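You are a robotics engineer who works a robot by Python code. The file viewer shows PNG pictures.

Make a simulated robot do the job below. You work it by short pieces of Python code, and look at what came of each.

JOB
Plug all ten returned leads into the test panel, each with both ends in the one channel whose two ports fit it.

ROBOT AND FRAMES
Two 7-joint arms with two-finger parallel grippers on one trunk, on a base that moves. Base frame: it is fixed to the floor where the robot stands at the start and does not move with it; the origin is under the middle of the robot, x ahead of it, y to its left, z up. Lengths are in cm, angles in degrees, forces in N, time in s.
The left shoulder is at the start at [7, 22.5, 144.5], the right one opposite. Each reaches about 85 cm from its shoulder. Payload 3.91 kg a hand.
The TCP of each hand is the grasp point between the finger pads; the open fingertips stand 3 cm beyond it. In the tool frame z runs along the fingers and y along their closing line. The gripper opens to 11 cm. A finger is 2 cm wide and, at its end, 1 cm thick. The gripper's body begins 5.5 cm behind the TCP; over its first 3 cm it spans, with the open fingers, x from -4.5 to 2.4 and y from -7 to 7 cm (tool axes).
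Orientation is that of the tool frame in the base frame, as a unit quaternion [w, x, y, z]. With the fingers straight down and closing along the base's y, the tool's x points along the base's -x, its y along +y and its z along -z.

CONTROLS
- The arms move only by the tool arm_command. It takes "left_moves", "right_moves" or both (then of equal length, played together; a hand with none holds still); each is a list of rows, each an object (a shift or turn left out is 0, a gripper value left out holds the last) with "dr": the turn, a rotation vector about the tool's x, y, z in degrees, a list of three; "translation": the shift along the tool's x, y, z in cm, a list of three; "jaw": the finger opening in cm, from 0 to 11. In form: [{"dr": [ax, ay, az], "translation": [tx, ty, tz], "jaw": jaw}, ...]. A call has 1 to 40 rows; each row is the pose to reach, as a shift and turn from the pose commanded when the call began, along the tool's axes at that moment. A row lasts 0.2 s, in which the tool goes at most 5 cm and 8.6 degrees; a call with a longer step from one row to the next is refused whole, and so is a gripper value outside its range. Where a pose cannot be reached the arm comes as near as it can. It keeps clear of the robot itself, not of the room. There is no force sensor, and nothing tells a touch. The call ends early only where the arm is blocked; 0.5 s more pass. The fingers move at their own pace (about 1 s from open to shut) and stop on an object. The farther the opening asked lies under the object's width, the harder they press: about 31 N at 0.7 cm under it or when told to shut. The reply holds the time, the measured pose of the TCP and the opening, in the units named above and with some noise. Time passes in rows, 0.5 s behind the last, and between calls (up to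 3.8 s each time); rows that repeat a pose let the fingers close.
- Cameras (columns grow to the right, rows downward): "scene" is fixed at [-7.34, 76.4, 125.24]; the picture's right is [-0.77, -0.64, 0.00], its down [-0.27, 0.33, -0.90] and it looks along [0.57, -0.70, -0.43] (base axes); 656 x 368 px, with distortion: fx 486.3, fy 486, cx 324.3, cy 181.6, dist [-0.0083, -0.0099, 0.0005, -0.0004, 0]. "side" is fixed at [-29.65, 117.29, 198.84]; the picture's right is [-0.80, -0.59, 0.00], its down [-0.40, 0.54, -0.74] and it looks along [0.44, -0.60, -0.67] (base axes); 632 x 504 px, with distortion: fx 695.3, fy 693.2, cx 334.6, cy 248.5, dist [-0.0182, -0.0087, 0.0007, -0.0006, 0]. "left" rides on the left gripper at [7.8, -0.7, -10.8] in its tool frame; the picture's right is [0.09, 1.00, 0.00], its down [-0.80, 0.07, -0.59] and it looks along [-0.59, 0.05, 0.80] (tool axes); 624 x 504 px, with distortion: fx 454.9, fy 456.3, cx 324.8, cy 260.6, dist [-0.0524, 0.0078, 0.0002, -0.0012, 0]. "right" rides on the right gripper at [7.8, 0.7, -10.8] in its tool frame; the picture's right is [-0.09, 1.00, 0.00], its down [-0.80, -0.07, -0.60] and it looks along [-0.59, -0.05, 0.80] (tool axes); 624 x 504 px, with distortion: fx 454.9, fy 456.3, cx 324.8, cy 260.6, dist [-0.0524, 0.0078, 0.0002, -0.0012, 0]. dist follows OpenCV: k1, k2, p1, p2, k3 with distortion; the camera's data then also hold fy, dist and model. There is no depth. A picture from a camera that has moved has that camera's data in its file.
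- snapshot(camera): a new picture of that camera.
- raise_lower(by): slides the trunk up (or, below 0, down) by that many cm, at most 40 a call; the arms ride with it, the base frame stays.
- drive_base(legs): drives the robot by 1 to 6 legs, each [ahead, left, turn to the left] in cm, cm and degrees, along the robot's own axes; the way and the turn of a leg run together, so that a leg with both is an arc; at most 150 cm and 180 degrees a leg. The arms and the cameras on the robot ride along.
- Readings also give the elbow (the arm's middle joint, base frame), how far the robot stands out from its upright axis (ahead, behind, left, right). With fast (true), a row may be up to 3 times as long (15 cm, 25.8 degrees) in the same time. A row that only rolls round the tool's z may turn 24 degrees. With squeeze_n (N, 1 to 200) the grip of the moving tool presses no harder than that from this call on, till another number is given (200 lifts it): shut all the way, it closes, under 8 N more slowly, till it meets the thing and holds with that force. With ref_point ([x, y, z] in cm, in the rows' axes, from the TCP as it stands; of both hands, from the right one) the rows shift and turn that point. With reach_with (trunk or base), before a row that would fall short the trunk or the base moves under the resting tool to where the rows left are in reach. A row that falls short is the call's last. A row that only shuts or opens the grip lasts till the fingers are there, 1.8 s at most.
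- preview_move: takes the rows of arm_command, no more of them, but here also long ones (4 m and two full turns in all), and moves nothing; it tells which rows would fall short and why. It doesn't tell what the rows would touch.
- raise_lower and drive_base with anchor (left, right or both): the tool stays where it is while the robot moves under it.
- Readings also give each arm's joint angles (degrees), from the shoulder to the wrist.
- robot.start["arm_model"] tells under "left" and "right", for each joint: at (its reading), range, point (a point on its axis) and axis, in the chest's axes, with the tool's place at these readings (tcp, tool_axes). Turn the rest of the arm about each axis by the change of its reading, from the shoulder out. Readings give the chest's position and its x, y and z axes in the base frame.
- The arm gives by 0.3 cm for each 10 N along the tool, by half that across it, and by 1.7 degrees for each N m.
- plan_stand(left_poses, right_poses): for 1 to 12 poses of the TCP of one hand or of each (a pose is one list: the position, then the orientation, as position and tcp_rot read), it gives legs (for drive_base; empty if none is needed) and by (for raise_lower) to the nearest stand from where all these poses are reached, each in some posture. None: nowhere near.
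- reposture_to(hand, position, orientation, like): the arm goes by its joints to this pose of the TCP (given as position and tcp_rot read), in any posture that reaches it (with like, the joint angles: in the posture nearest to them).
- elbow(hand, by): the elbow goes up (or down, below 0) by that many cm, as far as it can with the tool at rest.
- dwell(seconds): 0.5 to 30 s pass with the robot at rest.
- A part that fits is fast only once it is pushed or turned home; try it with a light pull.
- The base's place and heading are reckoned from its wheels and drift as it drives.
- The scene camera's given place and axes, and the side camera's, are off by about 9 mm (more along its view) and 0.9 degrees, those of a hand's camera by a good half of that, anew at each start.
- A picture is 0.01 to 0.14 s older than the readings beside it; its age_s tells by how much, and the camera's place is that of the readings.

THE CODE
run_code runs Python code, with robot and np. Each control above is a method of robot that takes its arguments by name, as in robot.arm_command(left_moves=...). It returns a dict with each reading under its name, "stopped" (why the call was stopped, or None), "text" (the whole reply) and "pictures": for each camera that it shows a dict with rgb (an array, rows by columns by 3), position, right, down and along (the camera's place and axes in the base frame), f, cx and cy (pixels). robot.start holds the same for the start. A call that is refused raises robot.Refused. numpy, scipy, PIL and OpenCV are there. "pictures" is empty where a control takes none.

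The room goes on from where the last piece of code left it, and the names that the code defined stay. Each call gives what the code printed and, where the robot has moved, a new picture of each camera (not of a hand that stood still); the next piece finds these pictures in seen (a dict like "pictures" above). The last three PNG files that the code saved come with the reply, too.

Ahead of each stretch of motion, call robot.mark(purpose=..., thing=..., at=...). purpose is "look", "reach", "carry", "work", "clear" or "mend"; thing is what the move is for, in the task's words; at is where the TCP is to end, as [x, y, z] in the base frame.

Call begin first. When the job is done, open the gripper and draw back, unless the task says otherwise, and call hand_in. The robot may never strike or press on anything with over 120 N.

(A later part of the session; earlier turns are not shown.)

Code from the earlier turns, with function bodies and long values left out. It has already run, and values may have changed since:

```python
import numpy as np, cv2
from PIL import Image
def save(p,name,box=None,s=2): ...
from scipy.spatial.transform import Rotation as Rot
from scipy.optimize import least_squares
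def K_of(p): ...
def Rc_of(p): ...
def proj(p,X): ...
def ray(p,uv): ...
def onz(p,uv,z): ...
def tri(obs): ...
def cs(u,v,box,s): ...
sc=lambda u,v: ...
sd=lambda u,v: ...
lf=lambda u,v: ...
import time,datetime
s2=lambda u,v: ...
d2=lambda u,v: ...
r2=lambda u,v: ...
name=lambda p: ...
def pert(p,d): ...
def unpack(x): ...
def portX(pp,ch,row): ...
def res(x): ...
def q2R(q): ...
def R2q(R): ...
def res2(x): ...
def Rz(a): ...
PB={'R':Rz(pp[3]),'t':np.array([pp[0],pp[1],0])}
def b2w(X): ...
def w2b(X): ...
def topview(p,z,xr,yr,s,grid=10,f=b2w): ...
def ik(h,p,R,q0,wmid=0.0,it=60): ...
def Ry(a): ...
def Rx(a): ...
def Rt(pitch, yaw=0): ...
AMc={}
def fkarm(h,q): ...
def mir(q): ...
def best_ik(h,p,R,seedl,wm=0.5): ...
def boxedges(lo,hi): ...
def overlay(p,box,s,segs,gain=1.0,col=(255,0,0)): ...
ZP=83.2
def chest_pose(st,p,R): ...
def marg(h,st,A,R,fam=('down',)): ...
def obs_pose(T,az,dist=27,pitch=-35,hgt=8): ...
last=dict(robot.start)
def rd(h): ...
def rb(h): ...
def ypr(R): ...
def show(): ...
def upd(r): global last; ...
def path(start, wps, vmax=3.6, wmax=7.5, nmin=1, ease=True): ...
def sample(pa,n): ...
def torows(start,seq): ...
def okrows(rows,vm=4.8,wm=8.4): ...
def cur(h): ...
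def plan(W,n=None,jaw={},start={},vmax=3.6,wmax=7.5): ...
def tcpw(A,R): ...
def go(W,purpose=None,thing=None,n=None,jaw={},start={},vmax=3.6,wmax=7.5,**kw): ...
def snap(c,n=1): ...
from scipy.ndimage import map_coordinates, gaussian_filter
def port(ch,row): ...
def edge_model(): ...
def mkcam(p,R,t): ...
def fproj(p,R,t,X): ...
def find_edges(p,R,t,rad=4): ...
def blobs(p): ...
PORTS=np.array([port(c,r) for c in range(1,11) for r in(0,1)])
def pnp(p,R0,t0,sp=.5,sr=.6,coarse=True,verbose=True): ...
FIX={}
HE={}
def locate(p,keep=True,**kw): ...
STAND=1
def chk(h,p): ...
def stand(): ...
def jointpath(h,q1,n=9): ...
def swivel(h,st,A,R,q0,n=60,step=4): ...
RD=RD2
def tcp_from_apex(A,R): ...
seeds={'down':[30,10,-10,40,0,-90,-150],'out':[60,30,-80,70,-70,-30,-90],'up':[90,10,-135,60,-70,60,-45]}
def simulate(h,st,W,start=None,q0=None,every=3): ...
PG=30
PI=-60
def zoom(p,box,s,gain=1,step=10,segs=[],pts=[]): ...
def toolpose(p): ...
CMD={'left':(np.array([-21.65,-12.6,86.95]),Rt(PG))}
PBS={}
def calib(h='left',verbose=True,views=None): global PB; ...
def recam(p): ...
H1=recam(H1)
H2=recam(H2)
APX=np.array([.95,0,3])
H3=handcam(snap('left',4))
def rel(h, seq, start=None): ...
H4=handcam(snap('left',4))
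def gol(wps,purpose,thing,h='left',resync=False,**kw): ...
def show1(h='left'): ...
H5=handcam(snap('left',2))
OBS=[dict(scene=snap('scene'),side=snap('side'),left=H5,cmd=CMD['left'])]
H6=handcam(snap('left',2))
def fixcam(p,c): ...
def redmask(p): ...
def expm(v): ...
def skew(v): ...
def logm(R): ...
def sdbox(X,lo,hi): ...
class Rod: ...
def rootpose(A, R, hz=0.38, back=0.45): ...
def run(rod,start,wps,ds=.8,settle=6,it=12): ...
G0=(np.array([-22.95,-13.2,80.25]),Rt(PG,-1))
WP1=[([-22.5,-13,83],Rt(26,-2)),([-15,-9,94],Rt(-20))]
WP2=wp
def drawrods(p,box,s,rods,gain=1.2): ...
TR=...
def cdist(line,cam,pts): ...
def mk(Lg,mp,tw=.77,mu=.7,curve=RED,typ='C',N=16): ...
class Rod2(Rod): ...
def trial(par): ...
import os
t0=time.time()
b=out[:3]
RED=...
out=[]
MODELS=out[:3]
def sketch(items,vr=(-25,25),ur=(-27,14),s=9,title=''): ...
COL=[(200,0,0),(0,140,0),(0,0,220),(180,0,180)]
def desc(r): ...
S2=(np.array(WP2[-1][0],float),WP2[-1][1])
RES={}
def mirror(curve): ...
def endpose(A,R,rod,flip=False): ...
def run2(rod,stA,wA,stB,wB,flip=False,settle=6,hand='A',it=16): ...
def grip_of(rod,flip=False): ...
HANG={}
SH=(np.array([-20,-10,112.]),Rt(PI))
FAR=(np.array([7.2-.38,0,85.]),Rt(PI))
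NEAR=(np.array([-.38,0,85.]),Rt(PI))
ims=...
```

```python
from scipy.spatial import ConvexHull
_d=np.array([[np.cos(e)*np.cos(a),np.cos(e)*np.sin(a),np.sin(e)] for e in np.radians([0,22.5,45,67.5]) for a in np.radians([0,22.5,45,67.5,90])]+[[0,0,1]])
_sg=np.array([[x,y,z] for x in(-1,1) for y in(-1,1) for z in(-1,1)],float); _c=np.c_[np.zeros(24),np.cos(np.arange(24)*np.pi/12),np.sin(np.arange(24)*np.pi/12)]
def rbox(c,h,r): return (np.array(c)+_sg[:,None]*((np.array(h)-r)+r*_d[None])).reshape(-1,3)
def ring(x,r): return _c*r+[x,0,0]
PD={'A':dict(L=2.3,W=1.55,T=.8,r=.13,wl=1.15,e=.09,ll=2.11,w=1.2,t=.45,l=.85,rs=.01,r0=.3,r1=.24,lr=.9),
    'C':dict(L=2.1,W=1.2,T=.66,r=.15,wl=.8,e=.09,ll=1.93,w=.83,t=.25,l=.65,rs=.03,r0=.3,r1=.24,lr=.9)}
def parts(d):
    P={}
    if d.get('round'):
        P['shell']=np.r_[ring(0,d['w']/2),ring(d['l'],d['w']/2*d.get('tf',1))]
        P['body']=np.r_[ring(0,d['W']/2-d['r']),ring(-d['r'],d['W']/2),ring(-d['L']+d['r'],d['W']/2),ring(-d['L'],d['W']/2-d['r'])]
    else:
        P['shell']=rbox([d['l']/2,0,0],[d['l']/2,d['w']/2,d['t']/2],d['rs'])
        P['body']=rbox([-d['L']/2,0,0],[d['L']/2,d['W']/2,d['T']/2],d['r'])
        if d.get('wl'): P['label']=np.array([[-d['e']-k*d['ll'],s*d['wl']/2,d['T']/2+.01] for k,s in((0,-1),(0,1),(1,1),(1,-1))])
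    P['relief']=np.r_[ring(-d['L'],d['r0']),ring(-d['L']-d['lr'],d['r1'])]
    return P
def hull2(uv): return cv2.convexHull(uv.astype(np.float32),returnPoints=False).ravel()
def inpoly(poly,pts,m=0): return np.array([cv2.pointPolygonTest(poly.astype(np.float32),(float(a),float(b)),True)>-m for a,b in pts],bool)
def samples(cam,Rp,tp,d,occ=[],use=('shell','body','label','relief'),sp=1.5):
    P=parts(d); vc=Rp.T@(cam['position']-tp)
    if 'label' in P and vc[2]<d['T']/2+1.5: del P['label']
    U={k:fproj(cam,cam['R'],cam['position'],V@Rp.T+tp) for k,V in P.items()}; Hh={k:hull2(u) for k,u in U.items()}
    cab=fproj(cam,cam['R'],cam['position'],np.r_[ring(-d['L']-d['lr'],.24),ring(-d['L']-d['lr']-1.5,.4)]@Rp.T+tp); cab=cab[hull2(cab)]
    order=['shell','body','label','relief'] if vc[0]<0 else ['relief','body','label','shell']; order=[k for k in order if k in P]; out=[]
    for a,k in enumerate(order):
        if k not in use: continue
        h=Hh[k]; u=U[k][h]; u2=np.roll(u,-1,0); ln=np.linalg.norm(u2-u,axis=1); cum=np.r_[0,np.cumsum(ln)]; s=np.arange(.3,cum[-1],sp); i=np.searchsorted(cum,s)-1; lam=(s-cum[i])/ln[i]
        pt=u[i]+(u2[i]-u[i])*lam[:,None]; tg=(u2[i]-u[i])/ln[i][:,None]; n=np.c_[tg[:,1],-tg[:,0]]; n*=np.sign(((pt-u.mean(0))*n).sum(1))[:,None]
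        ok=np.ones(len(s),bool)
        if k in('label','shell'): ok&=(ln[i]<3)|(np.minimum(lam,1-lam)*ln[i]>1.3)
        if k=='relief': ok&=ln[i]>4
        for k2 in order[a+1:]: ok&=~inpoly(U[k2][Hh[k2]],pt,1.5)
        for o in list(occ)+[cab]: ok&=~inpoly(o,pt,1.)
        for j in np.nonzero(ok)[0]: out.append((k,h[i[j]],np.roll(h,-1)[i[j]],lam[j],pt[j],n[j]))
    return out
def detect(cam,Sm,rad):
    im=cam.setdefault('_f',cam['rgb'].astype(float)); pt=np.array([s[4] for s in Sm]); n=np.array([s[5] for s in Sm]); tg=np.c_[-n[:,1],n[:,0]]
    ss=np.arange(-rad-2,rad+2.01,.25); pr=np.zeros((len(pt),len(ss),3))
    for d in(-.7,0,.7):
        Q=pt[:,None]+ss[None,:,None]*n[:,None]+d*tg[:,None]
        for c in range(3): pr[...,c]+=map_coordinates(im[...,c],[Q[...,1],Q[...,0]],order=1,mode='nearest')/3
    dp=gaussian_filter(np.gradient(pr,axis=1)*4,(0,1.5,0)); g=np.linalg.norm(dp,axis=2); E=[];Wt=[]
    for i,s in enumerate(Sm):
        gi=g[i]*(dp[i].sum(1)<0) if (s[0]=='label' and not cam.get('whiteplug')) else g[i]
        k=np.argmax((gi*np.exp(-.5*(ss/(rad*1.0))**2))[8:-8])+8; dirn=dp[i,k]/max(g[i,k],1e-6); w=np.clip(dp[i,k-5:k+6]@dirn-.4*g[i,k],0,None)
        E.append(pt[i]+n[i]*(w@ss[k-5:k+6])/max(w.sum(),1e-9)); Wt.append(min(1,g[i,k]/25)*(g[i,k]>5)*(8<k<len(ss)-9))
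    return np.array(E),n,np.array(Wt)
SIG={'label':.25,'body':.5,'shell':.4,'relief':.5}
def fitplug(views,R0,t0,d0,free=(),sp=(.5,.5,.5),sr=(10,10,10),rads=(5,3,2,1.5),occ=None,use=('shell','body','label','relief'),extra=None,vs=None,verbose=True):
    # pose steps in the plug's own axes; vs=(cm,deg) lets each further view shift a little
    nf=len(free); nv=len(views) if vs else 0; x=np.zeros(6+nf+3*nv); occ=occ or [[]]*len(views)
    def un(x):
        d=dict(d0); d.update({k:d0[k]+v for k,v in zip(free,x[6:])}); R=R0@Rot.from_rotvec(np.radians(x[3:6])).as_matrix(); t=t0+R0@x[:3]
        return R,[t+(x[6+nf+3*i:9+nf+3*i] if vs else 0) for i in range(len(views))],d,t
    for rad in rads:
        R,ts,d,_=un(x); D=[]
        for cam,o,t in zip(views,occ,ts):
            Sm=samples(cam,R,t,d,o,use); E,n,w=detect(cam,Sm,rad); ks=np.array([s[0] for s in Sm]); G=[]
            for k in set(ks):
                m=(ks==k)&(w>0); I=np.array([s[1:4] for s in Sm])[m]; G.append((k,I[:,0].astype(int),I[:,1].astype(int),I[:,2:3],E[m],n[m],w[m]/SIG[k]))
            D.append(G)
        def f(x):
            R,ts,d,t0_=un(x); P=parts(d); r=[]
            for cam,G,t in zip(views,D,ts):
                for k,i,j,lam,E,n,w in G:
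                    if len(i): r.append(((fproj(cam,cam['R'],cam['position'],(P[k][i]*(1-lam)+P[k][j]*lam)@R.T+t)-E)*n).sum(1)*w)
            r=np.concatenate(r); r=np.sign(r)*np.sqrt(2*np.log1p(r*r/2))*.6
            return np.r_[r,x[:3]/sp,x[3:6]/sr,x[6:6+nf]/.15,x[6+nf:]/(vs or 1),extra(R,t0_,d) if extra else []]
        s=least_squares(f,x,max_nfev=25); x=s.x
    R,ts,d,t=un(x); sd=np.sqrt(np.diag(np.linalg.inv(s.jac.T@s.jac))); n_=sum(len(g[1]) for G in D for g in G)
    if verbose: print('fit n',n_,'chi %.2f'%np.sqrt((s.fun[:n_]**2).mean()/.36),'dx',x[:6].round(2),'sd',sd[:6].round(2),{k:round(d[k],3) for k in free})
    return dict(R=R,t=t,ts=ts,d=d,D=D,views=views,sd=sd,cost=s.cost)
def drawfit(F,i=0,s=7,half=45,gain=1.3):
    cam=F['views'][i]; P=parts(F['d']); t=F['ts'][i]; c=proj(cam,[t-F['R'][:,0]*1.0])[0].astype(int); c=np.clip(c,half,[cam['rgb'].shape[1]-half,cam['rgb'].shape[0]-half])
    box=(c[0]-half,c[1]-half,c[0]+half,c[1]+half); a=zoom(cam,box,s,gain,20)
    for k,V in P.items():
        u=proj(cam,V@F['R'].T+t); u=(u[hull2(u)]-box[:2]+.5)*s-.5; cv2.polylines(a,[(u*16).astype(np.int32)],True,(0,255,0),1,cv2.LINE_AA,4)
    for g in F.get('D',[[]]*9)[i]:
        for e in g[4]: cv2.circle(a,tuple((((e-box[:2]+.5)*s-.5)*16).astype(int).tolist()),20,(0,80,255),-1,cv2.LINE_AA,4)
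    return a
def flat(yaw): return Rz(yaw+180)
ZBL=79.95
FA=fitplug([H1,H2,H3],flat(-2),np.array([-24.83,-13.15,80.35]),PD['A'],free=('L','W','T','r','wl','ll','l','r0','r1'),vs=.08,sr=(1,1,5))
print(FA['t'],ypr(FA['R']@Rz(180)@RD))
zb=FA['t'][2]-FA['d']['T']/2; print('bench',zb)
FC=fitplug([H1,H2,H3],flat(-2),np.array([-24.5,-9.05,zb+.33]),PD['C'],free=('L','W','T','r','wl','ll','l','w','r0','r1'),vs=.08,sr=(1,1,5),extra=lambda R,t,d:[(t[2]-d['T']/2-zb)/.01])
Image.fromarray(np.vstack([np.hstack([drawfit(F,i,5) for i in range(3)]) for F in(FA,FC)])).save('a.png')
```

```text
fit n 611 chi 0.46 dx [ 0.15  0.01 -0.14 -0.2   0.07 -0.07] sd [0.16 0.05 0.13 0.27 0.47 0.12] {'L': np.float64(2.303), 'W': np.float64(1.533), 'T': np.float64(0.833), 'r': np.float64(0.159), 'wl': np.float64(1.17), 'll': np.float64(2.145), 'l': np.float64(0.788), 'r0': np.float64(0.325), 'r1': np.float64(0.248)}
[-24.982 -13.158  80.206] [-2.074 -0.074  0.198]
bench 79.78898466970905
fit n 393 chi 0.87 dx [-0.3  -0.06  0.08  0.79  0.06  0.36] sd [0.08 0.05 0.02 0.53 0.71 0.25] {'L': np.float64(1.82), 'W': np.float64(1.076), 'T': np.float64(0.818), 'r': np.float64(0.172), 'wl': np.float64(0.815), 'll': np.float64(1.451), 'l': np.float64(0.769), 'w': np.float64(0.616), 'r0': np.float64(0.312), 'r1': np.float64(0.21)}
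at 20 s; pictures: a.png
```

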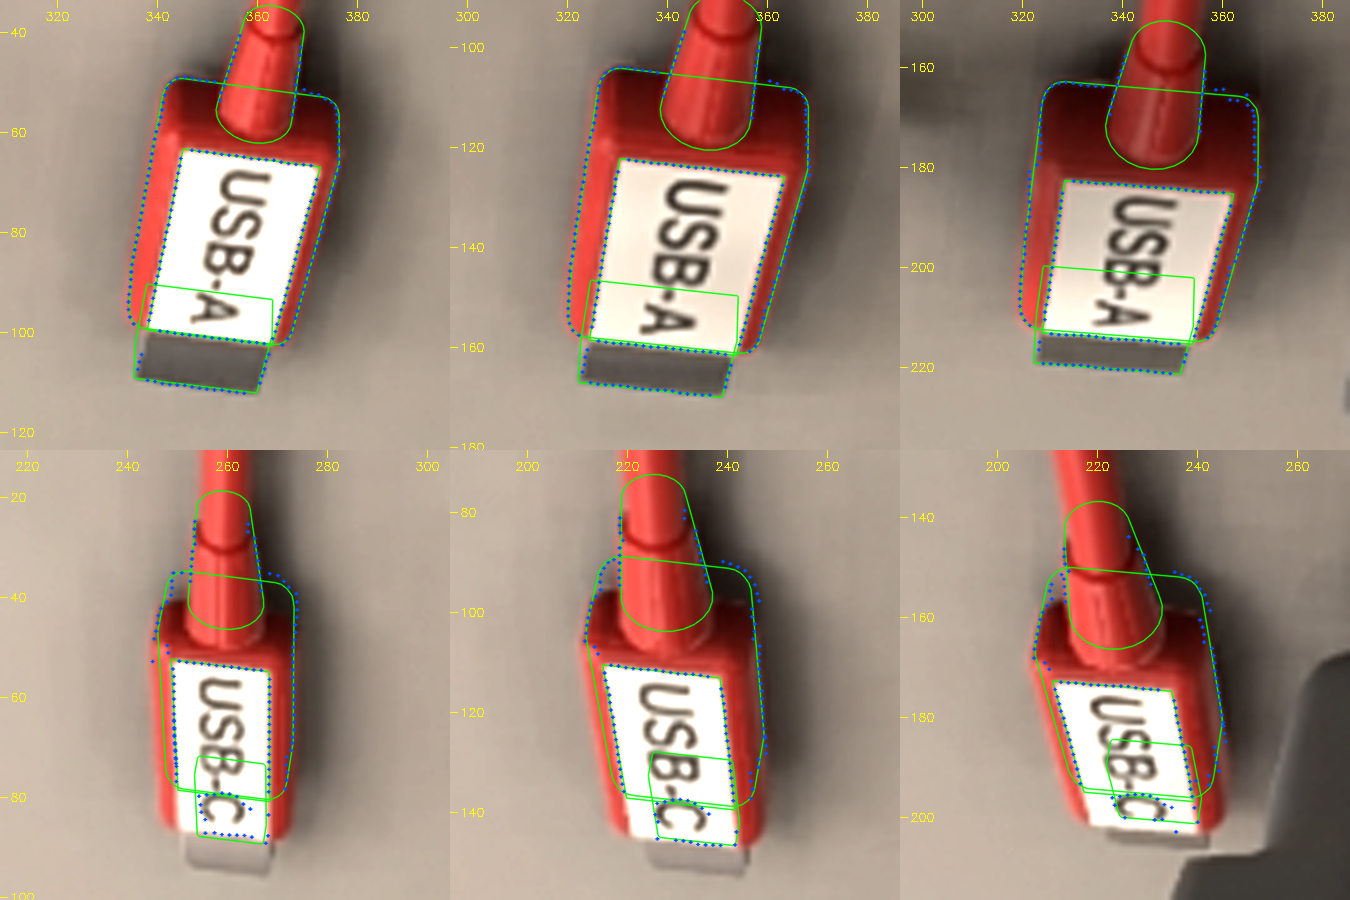

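```python
PD['A'].update({k:float(v) for k,v in FA['d'].items()}); PD['A'].update(r0=.32,r1=.24,lr=.8); PD['C'].update(r0=.32,r1=.24,lr=.8,W=1.17,L=2.1,ll=1.93,T=.66)
L=onz(H1,[cs(*w,(235,15),9) for w in[(129,343),(307,358),(303,668),(143,650)]],zb+.66); print(L)
FC=fitplug([H1,H2,H3],flat(-2),np.r_[(L[2]+L[3])[:2]/2-[.09,0],zb+.33],PD['C'],free=('L','W','T','r','wl','ll','l','w'),vs=.08,sr=(1,1,5),rads=(3,2,1.5),extra=lambda R,t,d:[(t[2]-d['T']/2-zb)/.01])
print(FC['ts'],FA['ts'])
def toolcam(p):
    h=p['cam']; return mkcam(p,HE[h][0],HE[h][1])
def fingerpolys(cam,gap):
    o=[]
    for s in(-1,1):
        V=np.array([[x,s*(gap/2-.0+y),z] for x in(-.97,.97) for y in(0,1.1) for z in(-5,3)]); u=fproj(cam,cam['R'],cam['position'],V); o.append(u[hull2(u)])
    return o
GR=Rt(PG).T@flat(0)   # plug axes in the tool frame for the standard grip
def inhand(p,typ,back=1.85,up=None,R0=None,t0=None,occ=False,**kw):
    cam=toolcam(p); d=PD[typ]; up=d.get('T',d['W'])/2+.08 if up is None else up
    t0=APX+GR@np.array([back,0,up]) if t0 is None else t0
    F=fitplug([cam],GR if R0 is None else R0,t0,d,**kw); o=GR.T@(F['t']-APX)
    print('in hand: front/side/up',o.round(3),'rot',np.degrees(Rot.from_matrix(GR.T@F['R']).as_rotvec()).round(2)); return F
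I4=inhand(H4,'A',use=('label','shell','relief','body'),rads=(4,2,1.5)); I5=inhand(H5,'A',R0=I4['R'],t0=I4['t'],rads=(3,2,1.5)); I6=inhand(H6,'A',R0=I4['R'],t0=I4['t'],rads=(3,2,1.5))
Image.fromarray(np.vstack([np.hstack([drawfit(FC,i,5) for i in range(3)]),np.hstack([drawfit(F,0,5,gain=1.8) for F in(I4,I5,I6)])])).save('a.png')
```

```text
[[-22.842  -8.624  80.449]
 [-22.832  -9.452  80.449]
 [-24.813  -9.368  80.449]
 [-24.79   -8.557  80.449]]
fit n 489 chi 0.49 dx [-0.08 -0.03  0.01 -0.    0.15 -0.19] sd [0.08 0.05 0.01 0.4  0.54 0.18] {'L': np.float64(2.138), 'W': np.float64(1.182), 'T': np.float64(0.667), 'r': np.float64(0.161), 'wl': np.float64(0.82), 'll': np.float64(1.941), 'l': np.float64(0.622), 'w': np.float64(0.79)}
[array([-24.844,  -8.959,  80.133]), array([-24.761,  -8.936,  80.145]), array([-24.822,  -8.919,  80.201])] [array([-24.987, -13.173,  80.206]), array([-24.944, -13.161,  80.173]), array([-25.017, -13.139,  80.233])]
fit n 141 chi 0.94 dx [-0.08  0.06 -0.41  1.72  7.68  1.39] sd [0.07 0.01 0.04 0.95 0.21 0.26] {}
in hand: front/side/up [1.775 0.059 0.088] rot [1.72 7.68 1.39]
fit n 137 chi 0.82 dx [ 0.08 -0.   -0.03 -1.26 -0.21  0.34] sd [0.06 0.01 0.03 0.62 0.19 0.25] {}
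in hand: front/side/up [1.854 0.062 0.044] rot [0.49 7.45 1.81]
fit n 140 chi 0.83 dx [ 0.09 -0.   -0.04 -1.63 -0.18  0.32] sd [0.06 0.01 0.02 0.62 0.25 0.24] {}
in hand: front/side/up [1.859 0.061 0.038] rot [0.12 7.47 1.81]
at 20 s; pictures: a.png
```

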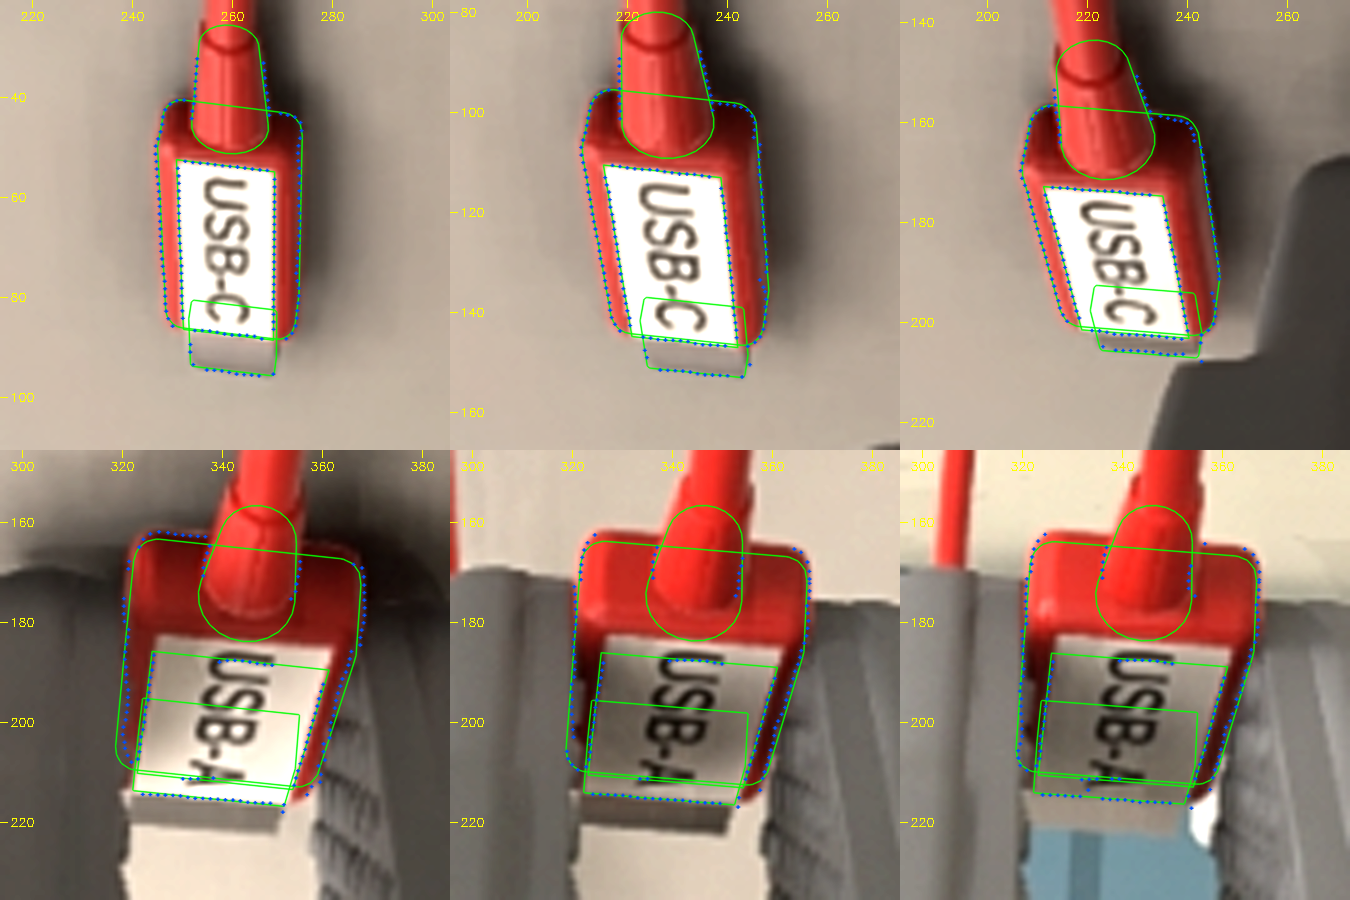

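```python
PD['C'].update({k:float(v) for k,v in FC['d'].items()})
def coarse(cam,R0,t0,d,rots=[(0,0,0)],shift=12,occ=[],use=('shell','body','label','relief'),depths=(0,),top=1,plane=None):
    im=gaussian_filter(np.log(cam['rgb'].astype(float)+25),(.7,.7,0)); gy,gx=np.gradient(im,axis=(0,1)); H,Wd=im.shape[:2]
    sh=np.array([(a,b) for a in range(-shift,shift+1) for b in range(-shift,shift+1)]); out=[]; cen=np.array([-d['L']/2,0,0])
    for rv in rots:
      for dd in depths:
        R=R0@Rot.from_rotvec(np.radians(rv)).as_matrix(); c=t0+R0@cen; v=c-cam['position']; c=c+dd*v/np.linalg.norm(v); t=c-R@cen
        Sm=samples(cam,R,t,d,occ,use,sp=2.)
        if len(Sm)<10: continue
        pt=np.array([s[4] for s in Sm]); n=np.array([s[5] for s in Sm]); lab=np.array([s[0]=='label' for s in Sm])&(not cam.get('whiteplug'))
        Q=np.round(pt[None]+sh[:,None]).astype(int); X=np.clip(Q[...,0],0,Wd-1); Y=np.clip(Q[...,1],0,H-1)
        g=gx[Y,X]*n[None,:,0:1]+gy[Y,X]*n[None,:,1:2]; gt=-gx[Y,X]*n[None,:,1:2]+gy[Y,X]*n[None,:,0:1]
        m=np.linalg.norm(g,axis=2)-.7*np.linalg.norm(gt,axis=2); m=np.where(lab[None]&(g.sum(2)>0),0,m); sc_=np.clip(m,0,.16).mean(1)*(1-.08*(np.abs(sh)**2).sum(1)/shift**2); k=sc_.argmax()
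        r_=ray(cam,proj(cam,[c])[0]+sh[k])[0]; c2=cam['position']+r_*(np.linalg.norm(c-cam['position']) if plane is None else ((c-cam['position'])@plane)/(r_@plane))
        out.append((sc_[k],R,c2-R@cen,rv))
    out.sort(key=lambda o:-o[0]); return out[0] if top==1 else out[:top]
def inhand(p,typ,back=1.85,up=None,R0=None,t0=None,pit=range(-8,9,2),shift=12,**kw):
    cam=toolcam(p); cam['whiteplug']=p.get('whiteplug'); d=PD[typ]; up=d.get('T',d['W'])/2 if up is None else up
    t0=APX+GR@np.array([back,0,up]) if t0 is None else t0
    s_,R1,t1,rv=coarse(cam,GR if R0 is None else R0,t0,d,[(0,a,0) for a in pit],shift)
    kw.setdefault('rads',(2.5,1.5,1.5)); kw.setdefault('sr',(1,5,2))
    F=fitplug([cam],R1,t1,d,**kw); o=GR.T@(F['t']-APX); tip=F['t']+F['R'][:,0]*d['l']; F['tip']=tip
    print('in hand: front/side/up',o.round(3),'rot',np.degrees(Rot.from_matrix(GR.T@F['R']).as_rotvec()).round(2),'tip',(GR.T@(tip-APX)).round(3),'coarse %.3f'%s_,rv); return F
I4,I5,I6=[inhand(H,'A') for H in(H4,H5,H6)]
Image.fromarray(np.hstack([drawfit(F,0,5,gain=1.8) for F in(I4,I5,I6)])).save('a.png')
```

```text
fit n 191 chi 0.59 dx [ 0.02 -0.02  0.01 -0.99  0.12 -0.05] sd [0.05 0.01 0.03 0.36 0.16 0.17] {}
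in hand: front/side/up [1.777 0.003 0.276] rot [-0.99  0.12 -0.05] tip [2.566 0.002 0.275] coarse 0.134 (0, 0, 0)
fit n 202 chi 0.61 dx [ 0.14  0.   -0.1  -0.42  1.68  0.23] sd [0.04 0.01 0.03 0.35 0.16 0.18] {}
in hand: front/side/up [1.896 0.022 0.213] rot [-0.42 -0.32  0.22] tip [2.684 0.025 0.218] coarse 0.139 (0, -2, 0)
fit n 173 chi 0.82 dx [ 0.17  0.05 -0.11 -0.26  0.62  1.26] sd [0.05 0.01 0.03 0.4  0.25 0.21] {}
in hand: front/side/up [1.873 0.06  0.011] rot [-0.22  4.62  1.27] tip [ 2.658  0.078 -0.053] coarse 0.119 (0, 4, 0)
at 20 s; pictures: a.png
```

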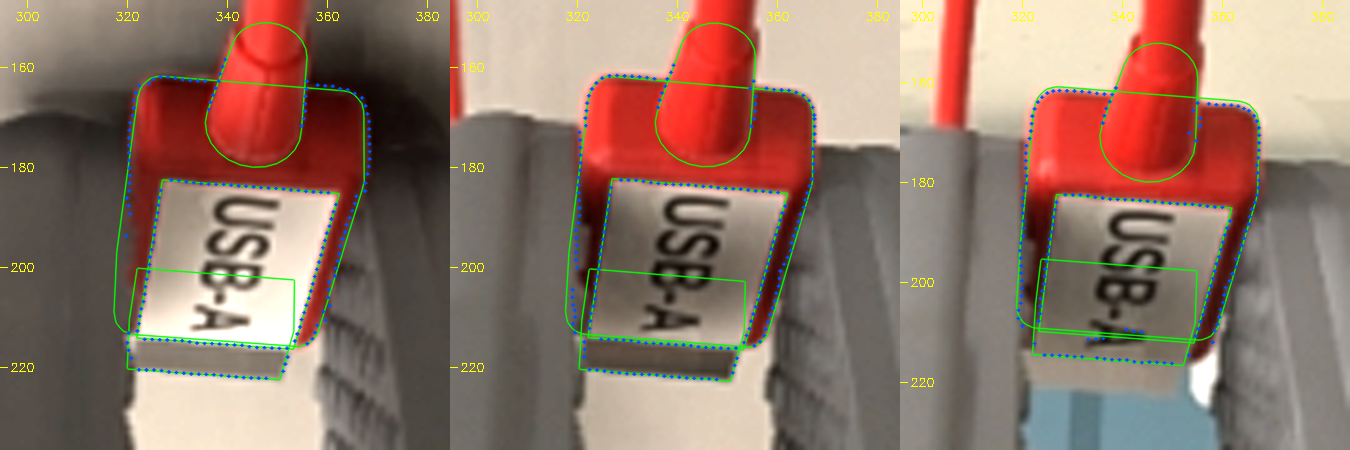

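```python
_samples=samples
def samples(cam,Rp,tp,d,occ=[],use=('shell','body','label','relief'),sp=1.5):
    out=_samples(cam,Rp,tp,d,occ,use,sp); gap=cam.get('gap')
    if gap is None or not out: return out
    P=parts(d); X=np.array([P[s[0]][s[1]]*(1-s[3])+P[s[0]][s[2]]*s[3] for s in out])@Rp.T+tp; c=cam['position']; ok=np.ones(len(X),bool)
    for k in np.linspace(0,.6,60):   # walk from the point towards the camera
        Y=X+(c-X)*k; ok&=~((np.abs(Y[:,0])<1.03)&(Y[:,2]<3.08)&(np.abs(Y[:,1])>gap/2-.1)&(np.abs(Y[:,1])<gap/2+1.2))
    return [s for s,o in zip(out,ok) if o]
def inhand(p,typ,back=1.85,up=None,R0=None,t0=None,pit=range(-8,9,2),shift=12,side=(0,.03),**kw):
    cam=toolcam(p); cam['whiteplug']=p.get('whiteplug'); cam['gap']=p['read'][p['cam']+'_finger_gap']; d=PD[typ]; up=d.get('T',d['W'])/2-.1 if up is None else up
    t1=APX+GR@np.array([back,0,up]) if t0 is None else t0; R1=GR if R0 is None else R0; s_=0; rv=None
    if shift: s_,R1,t1,rv=coarse(cam,R1,t1,d,[(0,a,0) for a in pit],shift)
    kw.setdefault('rads',(2.5,1.5,1.5)); kw.setdefault('sr',(1,5,1))
    F=fitplug([cam],R1,t1,d,extra=lambda R,t,d:[((t-R[:,0]*1.4)[1]-side[0])/side[1]],**kw); o=GR.T@(F['t']-APX); tip=F['t']+F['R'][:,0]*d['l']; F['tip']=tip
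    print('in hand: front/side/up',o.round(3),'rot',np.degrees(Rot.from_matrix(GR.T@F['R']).as_rotvec()).round(2),'tip',(GR.T@(tip-APX)).round(3),'coarse %.3f'%s_,rv); return F
I4=inhand(H4,'A'); I5=inhand(H5,'A'); I6=inhand(H6,'A',R0=I4['R'],t0=I4['t'],shift=0,rads=(1.5,1.5))
Image.fromarray(np.hstack([drawfit(F,0,5,gain=1.8) for F in(I4,I5,I6)])).save('a.png')
seedsR=[mir(seeds['down'])+[0,0,0,0,0,0,-20],mir(seeds['out'])]
def margR(st,A,R):
    p,Rr=chest_pose(st,tcp_from_apex(A,R),R); b=best_ik('right',p,Rr,seedsR); return b[0],b[1],b[2]@Rz(st[2]).T+[st[0],st[1],st[3]]
for st in[(-59,-16,-9.3,132.5),(-59,-4,-9.3,132.5),(-59,-2,0,132.5),(-59,2,-9.3,132.5)]:
    print(st)
    for A,R in[([-13,st[1],91],Rt(-60,40)),([-13,st[1],91],Rt(-60,80)),([-3,-14,92],Rt(-60,30)),([0,0,85],Rt(PI)),([7,0,85],Rt(PI))]:
        m,q,P=margR(st,A,R); print('  R',A,round(m,1),q.round(0),P[3].round(0))
    for A,R in[([-20,st[1],113],Rt(-60)),([-20,st[1],113],Rt(-30)),([7,0,85],Rt(PI))]:
        m,q,P=marg('left',st,A,R,('out','up')); print('  L',A,round(m,1),q.round(0),P[3].round(0),P[5].round(0))
```

```text
fit n 129 chi 0.54 dx [-0.07 -0.03  0.04 -0.8   0.21 -0.07] sd [0.07 0.01 0.04 0.42 0.19 0.22] {}
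in hand: front/side/up [ 1.741 -0.001  0.296] rot [-0.8   0.21 -0.07] tip [ 2.53  -0.002  0.293] coarse 0.156 (0, 0, 0)
fit n 127 chi 0.37 dx [ 0.    0.02  0.   -0.54 -0.16  0.03] sd [0.06 0.01 0.03 0.4  0.18 0.22] {}
in hand: front/side/up [1.818 0.009 0.257] rot [-0.54 -0.16  0.03] tip [2.606 0.009 0.259] coarse 0.151 (0, 0, 0)
fit n 109 chi 0.37 dx [ 0.08  0.   -0.03 -0.03 -0.67 -0.09] sd [0.06 0.01 0.04 0.46 0.28 0.27] {}
in hand: front/side/up [1.818 0.    0.27 ] rot [-0.83 -0.46 -0.15] tip [ 2.606 -0.002  0.276] coarse 0.000 None
(-59, -16, -9.3, 132.5)
Traceback (most recent call last):
  File "code41", line 21, in margR
    p,Rr=chest_pose(st,tcp_from_apex(A,R),R); b=best_ik('right',p,Rr,seedsR); return b[0],b[1],b[2]@Rz(st[2]).T+[st[0],st[1],st[3]]
                                                ~~~~~~~^^^^^^^^^^^^^^^^^^^^^
  File "code9", line 5, in best_ik
    q,e,m,P=ik(h,p,R,sq,wm,it=40)
            ~~^^^^^^^^^^^^^^^^^^^
  File "code7", line 15, in ik
    t,Rr,P,A=fkarm(h,q); e=np.r_[p-t,20*Rot.from_matrix(R@Rr.T).as_rotvec()]
             ~~~~~^^^^^
  File "code8", line 13, in fkarm
    P[i]=R@pt[i]+t; A[i]=R@ax[i]; R=R@rod(ax[i],d[i]); t=P[i]-R@pt[i]
                                      ~~~^^^^^^^^^^^^
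TypeError: 'Rod' object is not callable
at 20 s; pictures: a.png
```

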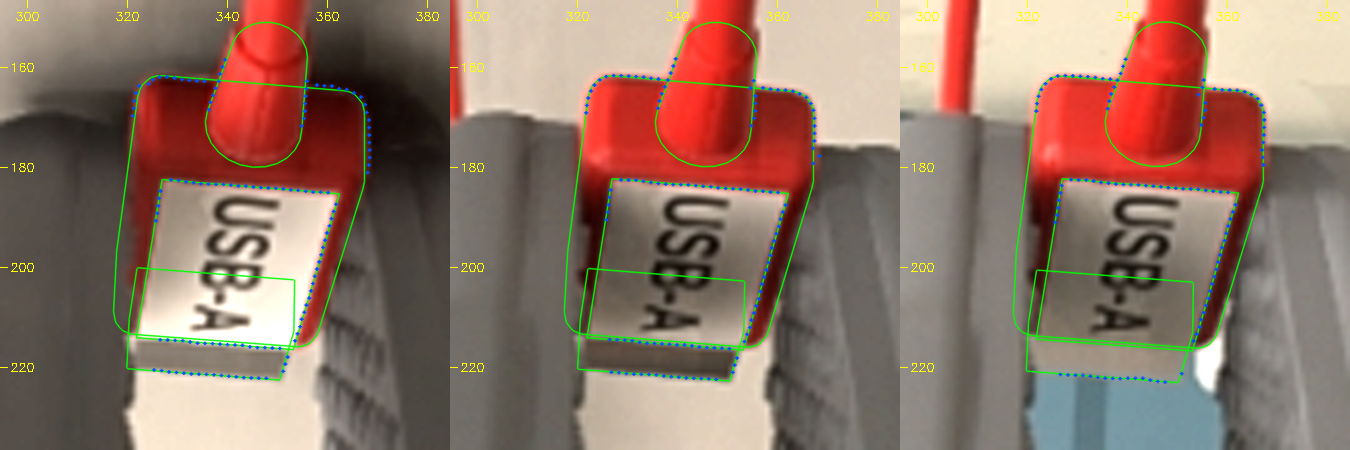

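```python
def _rodr(ax,a):
    x,y,z=ax; c=np.cos(a); s=np.sin(a); C=1-c
    return np.array([[c+x*x*C,x*y*C-z*s,x*z*C+y*s],[y*x*C+z*s,c+y*y*C,y*z*C-x*s],[z*x*C-y*s,z*y*C+x*s,c+z*z*C]])
def fkarm(h,q):
    ax,pt,at,tcp,T=AMc[h]; R=np.eye(3); t=np.zeros(3); P=np.zeros((7,3));A=np.zeros((7,3)); d=np.radians(np.array(q)-at)
    for i in range(7):
        P[i]=R@pt[i]+t; A[i]=R@ax[i]; R=R@_rodr(ax[i],d[i]); t=P[i]-R@pt[i]
    return R@tcp+t,R@T,P,A
def samples(cam,Rp,tp,d,occ=[],use=('shell','body','label','relief'),sp=1.5):
    out=_samples(cam,Rp,tp,d,occ,use,sp); gap=cam.get('gap')
    if gap is None or not out: return out
    P=parts(d); X=np.array([P[s[0]][s[1]]*(1-s[3])+P[s[0]][s[2]]*s[3] for s in out])@Rp.T+tp; c=cam['position']; ok=np.ones(len(X),bool)
    for k in np.linspace(0,.6,60):   # walk from the point towards the camera
        Y=X+(c-X)*k; ok&=~((np.abs(Y[:,0])<1.03)&(Y[:,2]<3.08)&(np.abs(Y[:,1])>gap/2-.03)&(np.abs(Y[:,1])<gap/2+1.2))
    return [s for s,o in zip(out,ok) if o]
I5=inhand(H5,'A')
for st in[(-59,-16,-9.3,132.5),(-59,-4,-9.3,132.5),(-59,-2,0,132.5),(-59,2,-9.3,132.5)]:
    print(st)
    for A,R in[([-13,st[1],91],Rt(-60,40)),([-13,st[1],91],Rt(-60,80)),([-3,-14,92],Rt(-60,30)),([0,0,85],Rt(PI)),([7,0,85],Rt(PI))]:
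        m,q,P=margR(st,A,R); print('  R',A,round(m,1),q.round(0),P[3].round(0))
    for A,R in[([-20,st[1],113],Rt(-60)),([-20,st[1],113],Rt(-30)),([7,0,85],Rt(PI))]:
        m,q,P=marg('left',st,A,R,('out','up')); print('  L',A,round(m,1),q.round(0),P[3].round(0),P[5].round(0))
```

```text
fit n 145 chi 0.39 dx [ 0.02  0.02 -0.01 -0.63 -0.2   0.07] sd [0.05 0.01 0.03 0.38 0.16 0.21] {}
in hand: front/side/up [1.838 0.012 0.246] rot [-0.63 -0.2   0.07] tip [2.626 0.013 0.249] coarse 0.152 (0, 0, 0)
(-59, -16, -9.3, 132.5)
  R [-13, -16, 91] 7.5 [-20. -15.  -8. 103. -35. -38. 161.] [-63. -30. 105.]
  R [-13, -16, 91] -11.6 [  19.  -23.   15.   74.   84. -113.   -0.] [-44. -30. 107.]
  R [-3, -14, 92] 3.8 [ -6. -19. -15.  89. -13. -35. 157.] [-55. -29. 104.]
  R [0, 0, 85] -22.0 [ 15. -23. -35.  34.  43.  -3. 172.] [-45. -28. 107.]
  R [7, 0, 85] -31.0 [ 29. -23. -14.  21.  38.   5. 168.] [-39. -30. 110.]
  L [-20, -16, 113] -1.0 [ 141.  -23. -114.  141.  -84.  -12.   81.] [-34. -11. 153.] [-39. -16. 124.]
  L [-20, -16, 113] 7.2 [ 137.   13. -111.  137.  -70.    2.   39.] [-28.   7. 154.] [-32. -16. 132.]
  L [7, 0, 85] 58.9 [  40.   45.  -88.   81.   25.  -41. -101.] [-31.  22. 115.] [-13.  -0.  95.]
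(-59, -4, -9.3, 132.5)
  R [-13, -4, 91] 7.5 [-20. -15.  -8. 103. -35. -38. 161.] [-63. -18. 105.]
  R [-13, -4, 91] -11.6 [  19.  -23.   15.   74.   84. -113.   -0.] [-44. -18. 107.]
  R [-3, -14, 92] 4.0 [ -3. -19.   8.  94. -37. -41. 161.] [-54. -18. 104.]
  R [0, 0, 85] -3.4 [  5. -23. -30.  58.  31.  -9. 169.] [-50. -16. 106.]
  R [7, 0, 85] -10.4 [ 21. -23. -20.  38.  28.  -5. 170.] [-43. -17. 108.]
  L [-20, -4, 113] -1.0 [ 141.  -23. -114.  141.  -84.  -12.   81.] [-34.   1. 153.] [-39.  -4. 124.]
  L [-20, -4, 113] 7.2 [ 137.   13. -111.  137.  -70.    2.   39.] [-28.  19. 154.] [-32.  -4. 132.]
  L [7, 0, 85] 51.4 [  43.   28.  -92.   73.   27.  -51. -103.] [-28.  26. 113.] [-13.  -0.  95.]
(-59, -2, 0, 132.5)
  R [-13, -2, 91] 8.4 [-25. -15.  -1. 109. -36. -35. 163.] [-63. -17. 105.]
  R [-13, -2, 91] -7.8 [  15.  -23.   19.   83.   84. -115.    2.] [-43. -13. 106.]
  R [-3, -14, 92] 4.2 [ -5. -19.  21. 100. -45. -41. 166.] [-53. -16. 104.]
  R [0, 0, 85] -0.3 [ -1. -23. -19.  71.  29. -10. 164.] [-51. -12. 105.]
  R [7, 0, 85] -2.6 [ 14. -23. -11.  55.  26.  -8. 166.] [-44. -12. 106.]
  L [-20, -2, 113] 1.3 [  41.   24.  -75.  138.  -30. -114.  -76.] [-33.  31. 112.] [-40.  -2. 123.]
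  L [-20, -2, 113] 14.3 [ 134.    6. -108.  130.  -68.    1.   31.] [-31.  22. 153.] [-32.  -2. 132.]
  L [7, 0, 85] 36.3 [ 49.  13. -98.  62.  19. -49. -96.] [-30.  25. 113.] [-13.  -0.  95.]
(-59, 2, -9.3, 132.5)
  R [-13, 2, 91] 7.5 [-20. -15.  -8. 103. -35. -38. 161.] [-63. -12. 105.]
  R [-13, 2, 91] -11.6 [  19.  -23.   15.   74.   84. -113.   -0.] [-44. -12. 107.]
  R [-3, -14, 92] 3.8 [  2. -19.  21.  92. -50. -44. 163.] [-52. -13. 104.]
  R [0, 0, 85] -0.4 [ -0. -23. -22.  68.  23. -11. 162.] [-52.  -9. 105.]
  R [7, 0, 85] -4.0 [ 16. -23. -15.  50.  21.  -8. 165.] [-45. -11. 107.]
  L [-20, 2, 113] -1.0 [ 141.  -23. -114.  141.  -84.  -12.   81.] [-34.   7. 153.] [-39.   2. 124.]
  L [-20, 2, 113] 7.2 [ 137.   13. -111.  137.  -70.    2.   39.] [-28.  25. 154.] [-32.   2. 132.]
  L [7, 0, 85] 42.1 [  52.   19. -102.   67.   18.  -57.  -88.] [-25.  27. 114.] [-13.  -0.  95.]
at 20 s; pictures: none, as the robot has not moved
```

```python
import itertools
qq=np.array([40,45,-88,81,25,-41,-101.]); t,R,_,_=fkarm('left',qq); M=np.diag([1,-1,1.]); bst=[]
for sg in itertools.product((1,-1),repeat=3):
    s=np.array([1,1,sg[0],1,sg[1],1,sg[2]]); t2,R2,_,_=fkarm('right',qq*s); bst.append((np.linalg.norm(M@t-t2)+20*np.linalg.norm(M@R@M-R2),s))
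bst.sort(key=lambda b:b[0]); print(bst[:2]); MS=bst[0][1]
def mir(q): return np.array(q)*MS
seedsR=[mir([40,45,-88,81,25,-41,-101.]),mir([30,20,-40,80,10,-50,-140.])]
for st in[(-59,-16,-9.3,132.5),(-59,-4,-9.3,132.5),(-59,-4,0,132.5),(-59,2,-9.3,132.5)]:
    print(st)
    for A,R in[([-13,st[1],91],Rt(-60,40)),([-13,st[1],91],Rt(-60,80)),([-3,-14,92],Rt(-60,30)),([0,0,85],Rt(PI)),([7,0,85],Rt(PI))]:
        m,q,P=margR(st,A,R); print('  R',A,round(m,1),q.round(0),P[3].round(0))
```

```text
[(np.float64(0.11677987137312575), array([1, 1, 1, 1, 1, 1, 1])), (np.float64(42.37208718740951), array([ 1,  1,  1,  1, -1,  1,  1]))]
(-59, -16, -9.3, 132.5)
  R [-13, -16, 91] 39.0 [  44.   38.  -97.  105.   11.  -26. -127.] [-42. -59. 114.]
  R [-13, -16, 91] 40.7 [  61.   35. -101.   86.  -16.   20. -131.] [-36. -58. 120.]
  R [-3, -14, 92] 47.4 [  50.   24.  -95.   90.    8.  -32. -115.] [-37. -53. 114.]
  R [0, 0, 85] -8.9 [  43.  -23. -110.   26.   14.  -51.  -89.] [-36. -29. 112.]
  R [7, 0, 85] -24.6 [  45.  -23. -110.    4.    5.  -39.  -84.] [-36. -29. 113.]
(-59, -4, -9.3, 132.5)
  R [-13, -4, 91] 39.0 [  44.   38.  -97.  105.   11.  -26. -127.] [-42. -47. 114.]
  R [-13, -4, 91] 40.7 [  61.   35. -101.   86.  -16.   20. -131.] [-36. -46. 120.]
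  R [-3, -14, 92] 48.2 [  48.   42.  -89.   96.    4.  -21. -117.] [-42. -48. 117.]
  R [0, 0, 85] 20.6 [  44.   -2. -102.   58.   28.  -52. -107.] [-36. -27. 111.]
  R [7, 0, 85] 10.9 [ 47. -12. -98.  37.  16. -41. -99.] [-34. -23. 113.]
(-59, -4, 0, 132.5)
  R [-13, -4, 91] 33.5 [  38.   48.  -94.  111.   18.  -27. -129.] [-39. -47. 115.]
  R [-13, -4, 91] 39.7 [  56.   48.  -96.   94.  -14.   17. -132.] [-35. -47. 120.]
  R [-3, -14, 92] 41.4 [  41.   53.  -85.  103.    9.  -22. -117.] [-39. -49. 118.]
  R [0, 0, 85] 31.2 [  44.    8. -101.   67.   33.  -58. -107.] [-32. -29. 111.]
  R [7, 0, 85] 25.4 [  47.    2.  -95.   52.   21.  -49. -101.] [-31. -26. 112.]
(-59, 2, -9.3, 132.5)
  R [-13, 2, 91] 39.0 [  44.   38.  -97.  105.   11.  -26. -127.] [-42. -41. 114.]
  R [-13, 2, 91] 40.7 [  61.   35. -101.   86.  -16.   20. -131.] [-36. -40. 120.]
  R [-3, -14, 92] 48.0 [  46.   49.  -86.   96.    2.  -13. -117.] [-44. -45. 118.]
  R [0, 0, 85] 31.1 [  44.    8. -100.   67.   29.  -50. -110.] [-36. -27. 111.]
  R [7, 0, 85] 23.0 [  47.   -0.  -95.   50.   18.  -42. -103.] [-34. -23. 112.]
at 20 s; pictures: none, as the robot has not moved
```

```python
HB=(np.array([-12,-2,111.]),Rt(-45))
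print(marg('left',(-59,-3,-6,132.5),*HB,('out','up'))[:2])
print(robot.preview_move(**plan({'left':[(np.array([-6,-2,108.]),Rt(-55)),HB]},start=CMD))['text'])
gol([([-6,-2,108],Rt(-55)),HB],'carry','red lead',vmax=2.2,wmax=5); show1()
def drive(ub,vb,hd,purpose,thing,h='left',anchor=None):
    global STAND,PB
    x,y,th=last['robot x, y, heading']; yawB=np.degrees(np.arctan2(PB['R'][1,0],PB['R'][0,0]))
    c0=np.array(last['chest position']); c0=(c0-Rz(th)@[.5,0,0])*.7+np.array([x,y,0])*.3; c0[2]=0; p0=w2b(c0); h0=th-yawB
    dth=hd-h0; D=Rz(-h0)@np.array([ub-p0[0],vb-p0[1],0]); a=np.radians(dth)
    leg=Rz(-dth/2)@D*(1 if abs(a)<1e-3 else (a/2)/np.sin(a/2))
    t,R=rb(h); at=t if anchor else np.array([ub,vb,0])+Rz(dth)@(t-[p0[0],p0[1],0])
    robot.mark(purpose=purpose,thing=thing,at=b2w(at).round(1).tolist())
    r=upd(robot.drive_base(legs=[[float(leg[0]),float(leg[1]),float(dth)]],**({'anchor':anchor} if anchor else {})))
    if r['stopped']: print('STOPPED',r['text'])
    STAND+=1; PB={'R':PB['R'].copy(),'t':PB['t'].copy()}; PBS[STAND]=PB
    for k in('left','right'): CMD[k]=cur(k)
    print('leg',leg[:2].round(1),round(dth,1),'stand',np.round(stand(),1)); return r
drive(-59.3,-3,-6,'carry','red lead',anchor='left'); show()
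q=locate(snap('left',2),sp=1,sr=1)
```

```text
(np.float64(12.164658821746457), array([ 128.707,    6.472, -121.066,  128.636,  -71.835,  -21.937,   34.87 ]))
left hand would fall short: row 5 (row 5: joint 4, 5 at its end (1 is at the shoulder); short by 1.3 cm and 2.0 degrees; the last pose is in reach with the trunk moved by 5.0 cm; with reach_with the robot looks for a place from which the rows are in reach)
left apex [-10.63  -2.1  110.62] ypr [ -0.1 -46.9  -0.4] cmd [-12.  -2. 111.] gap 1.45 q [112, 56, -112, 144, -84, -43, 8] elbow [-28.  25. 138.] t 22.4 zc 132.24
leg [-1.5 13. ] 3.4 stand [-58.8  -3.   -6.3 132.4]
left apex [-10.65  -2.11 110.56] ypr [ -0.1 -46.7  -0.1] gap 1.45 q [117, 12, -113, 127, -84, -30, 33] elbow [-22.  20. 145.]
right apex [-34.85 -45.11  87.53] ypr [173.7  -0.1  -0. ] gap 10.99 q [-18, -5, 28, 121, 18, -104, -46] elbow [-62. -24. 103.]
t 25.9 chest [-58.8  -3.  132.4] hd -6.3 stopped None
pnp left n 371 / 371 plates 12 rms 0.11 dx [-0.07 -0.06 -0.08  0.05 -0.16 -0.03 -0.11] sd [0.068 0.054 0.049]
at 26 s; pictures: scene, right, left, side
```

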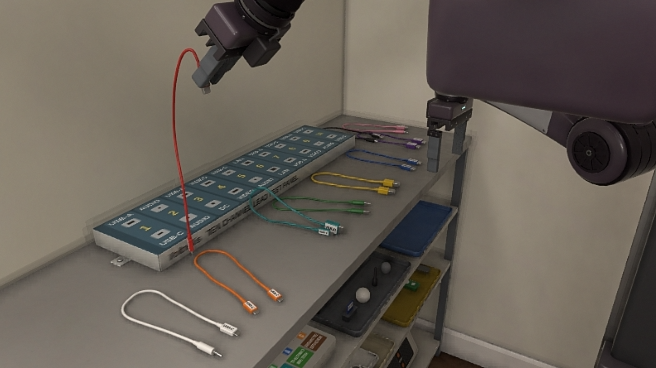

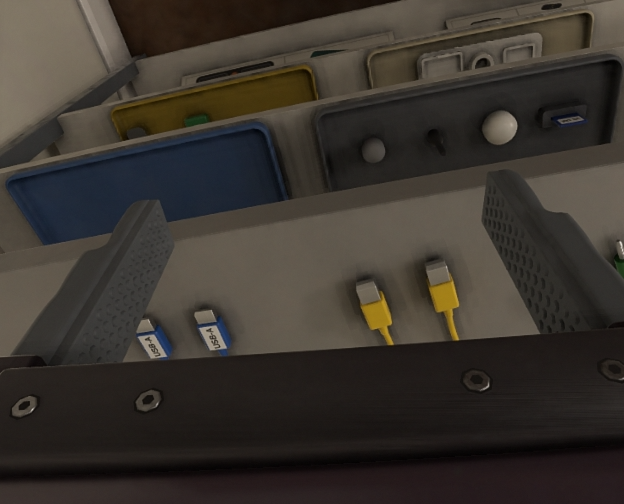

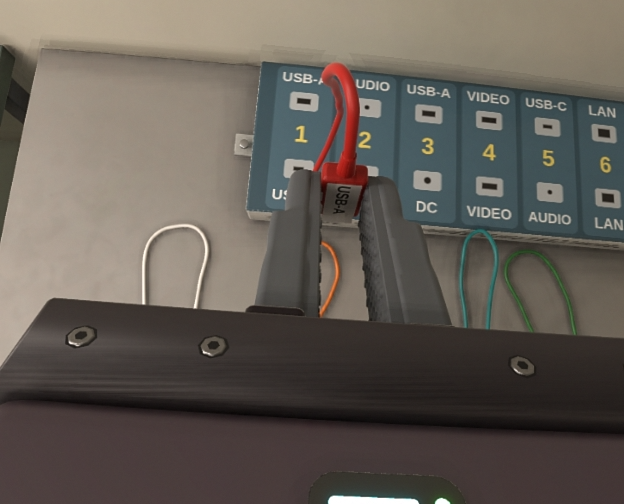

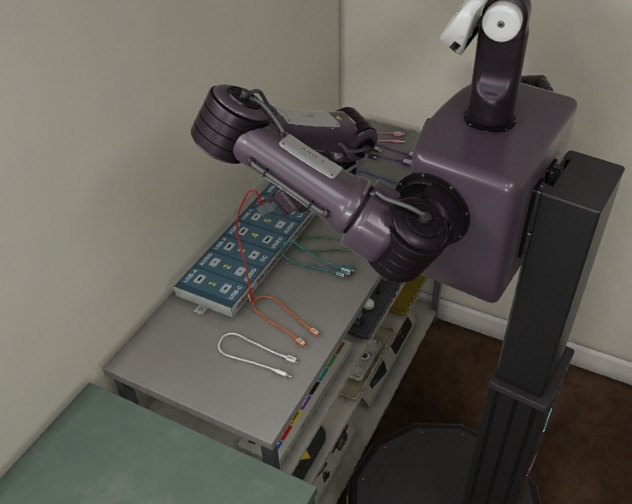

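```python
s=calib()
sc_=fixcam(snap('scene'),'scene'); sd_=fixcam(snap('side'),'side')
Image.fromarray(np.hstack([zoom(sc_,(165,215,215,270),14,1.3),zoom(sd_,(228,270,278,325),14,1.3)])).save('a.png')
m,q1,P=margR(stand(),[-12,-8,91],Rt(-60,40)); print(m,q1.round(0)); jointpath('right',q1)
```

```text
HE [ 0.   -0.57 -0.49  0.21 -0.15 -0.37] finger [0.948 0.081] dz 0.1 stands [0.09 0.22 0.32 0.11 0.29 0.33] cost 13.5/52
sd [0.03 0.02 0.05 0.06 0.06 0.07 0.01 0.02 0.07]
35.85789404804032 [  40.   49.  -92.  108.   10.  -20. -127.]
[-35.3 -45.3  87.7] [174.   0.   0.] wrist [-34. -45. 110.] elbow [-62. -24. 103.]
[-22.1 -43.4  91.6] [-158.   11.   13.] wrist [-27. -40. 113.] elbow [-59. -27. 103.]
[-11.3 -38.3  97.1] [-129.   11.   31.] wrist [-22. -33. 116.] elbow [-55. -31. 103.]
[ -3.9 -30.7 102.3] [-103.    1.   47.] wrist [-19. -26. 117.] elbow [-52. -34. 103.]
[ -0.4 -22.2 105.6] [-82. -16.  57.] wrist [-19. -21. 117.] elbow [-49. -37. 105.]
[ -0.3 -14.3 105.9] [-63. -35.  59.] wrist [-20. -17. 115.] elbow [-46. -40. 107.]
[ -2.6  -8.7 102.9] [-38. -52.  52.] wrist [-22. -15. 111.] elbow [-45. -43. 110.]
[-6.7 -6.5 97.5] [ -1. -62.  28.] wrist [-24. -17. 106.] elbow [-44. -46. 113.]
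[-12.  -8.  91.] [ 40. -60.   0.] wrist [-27. -21. 101.] elbow [-43. -49. 116.]
at 26 s; pictures: a.png
```

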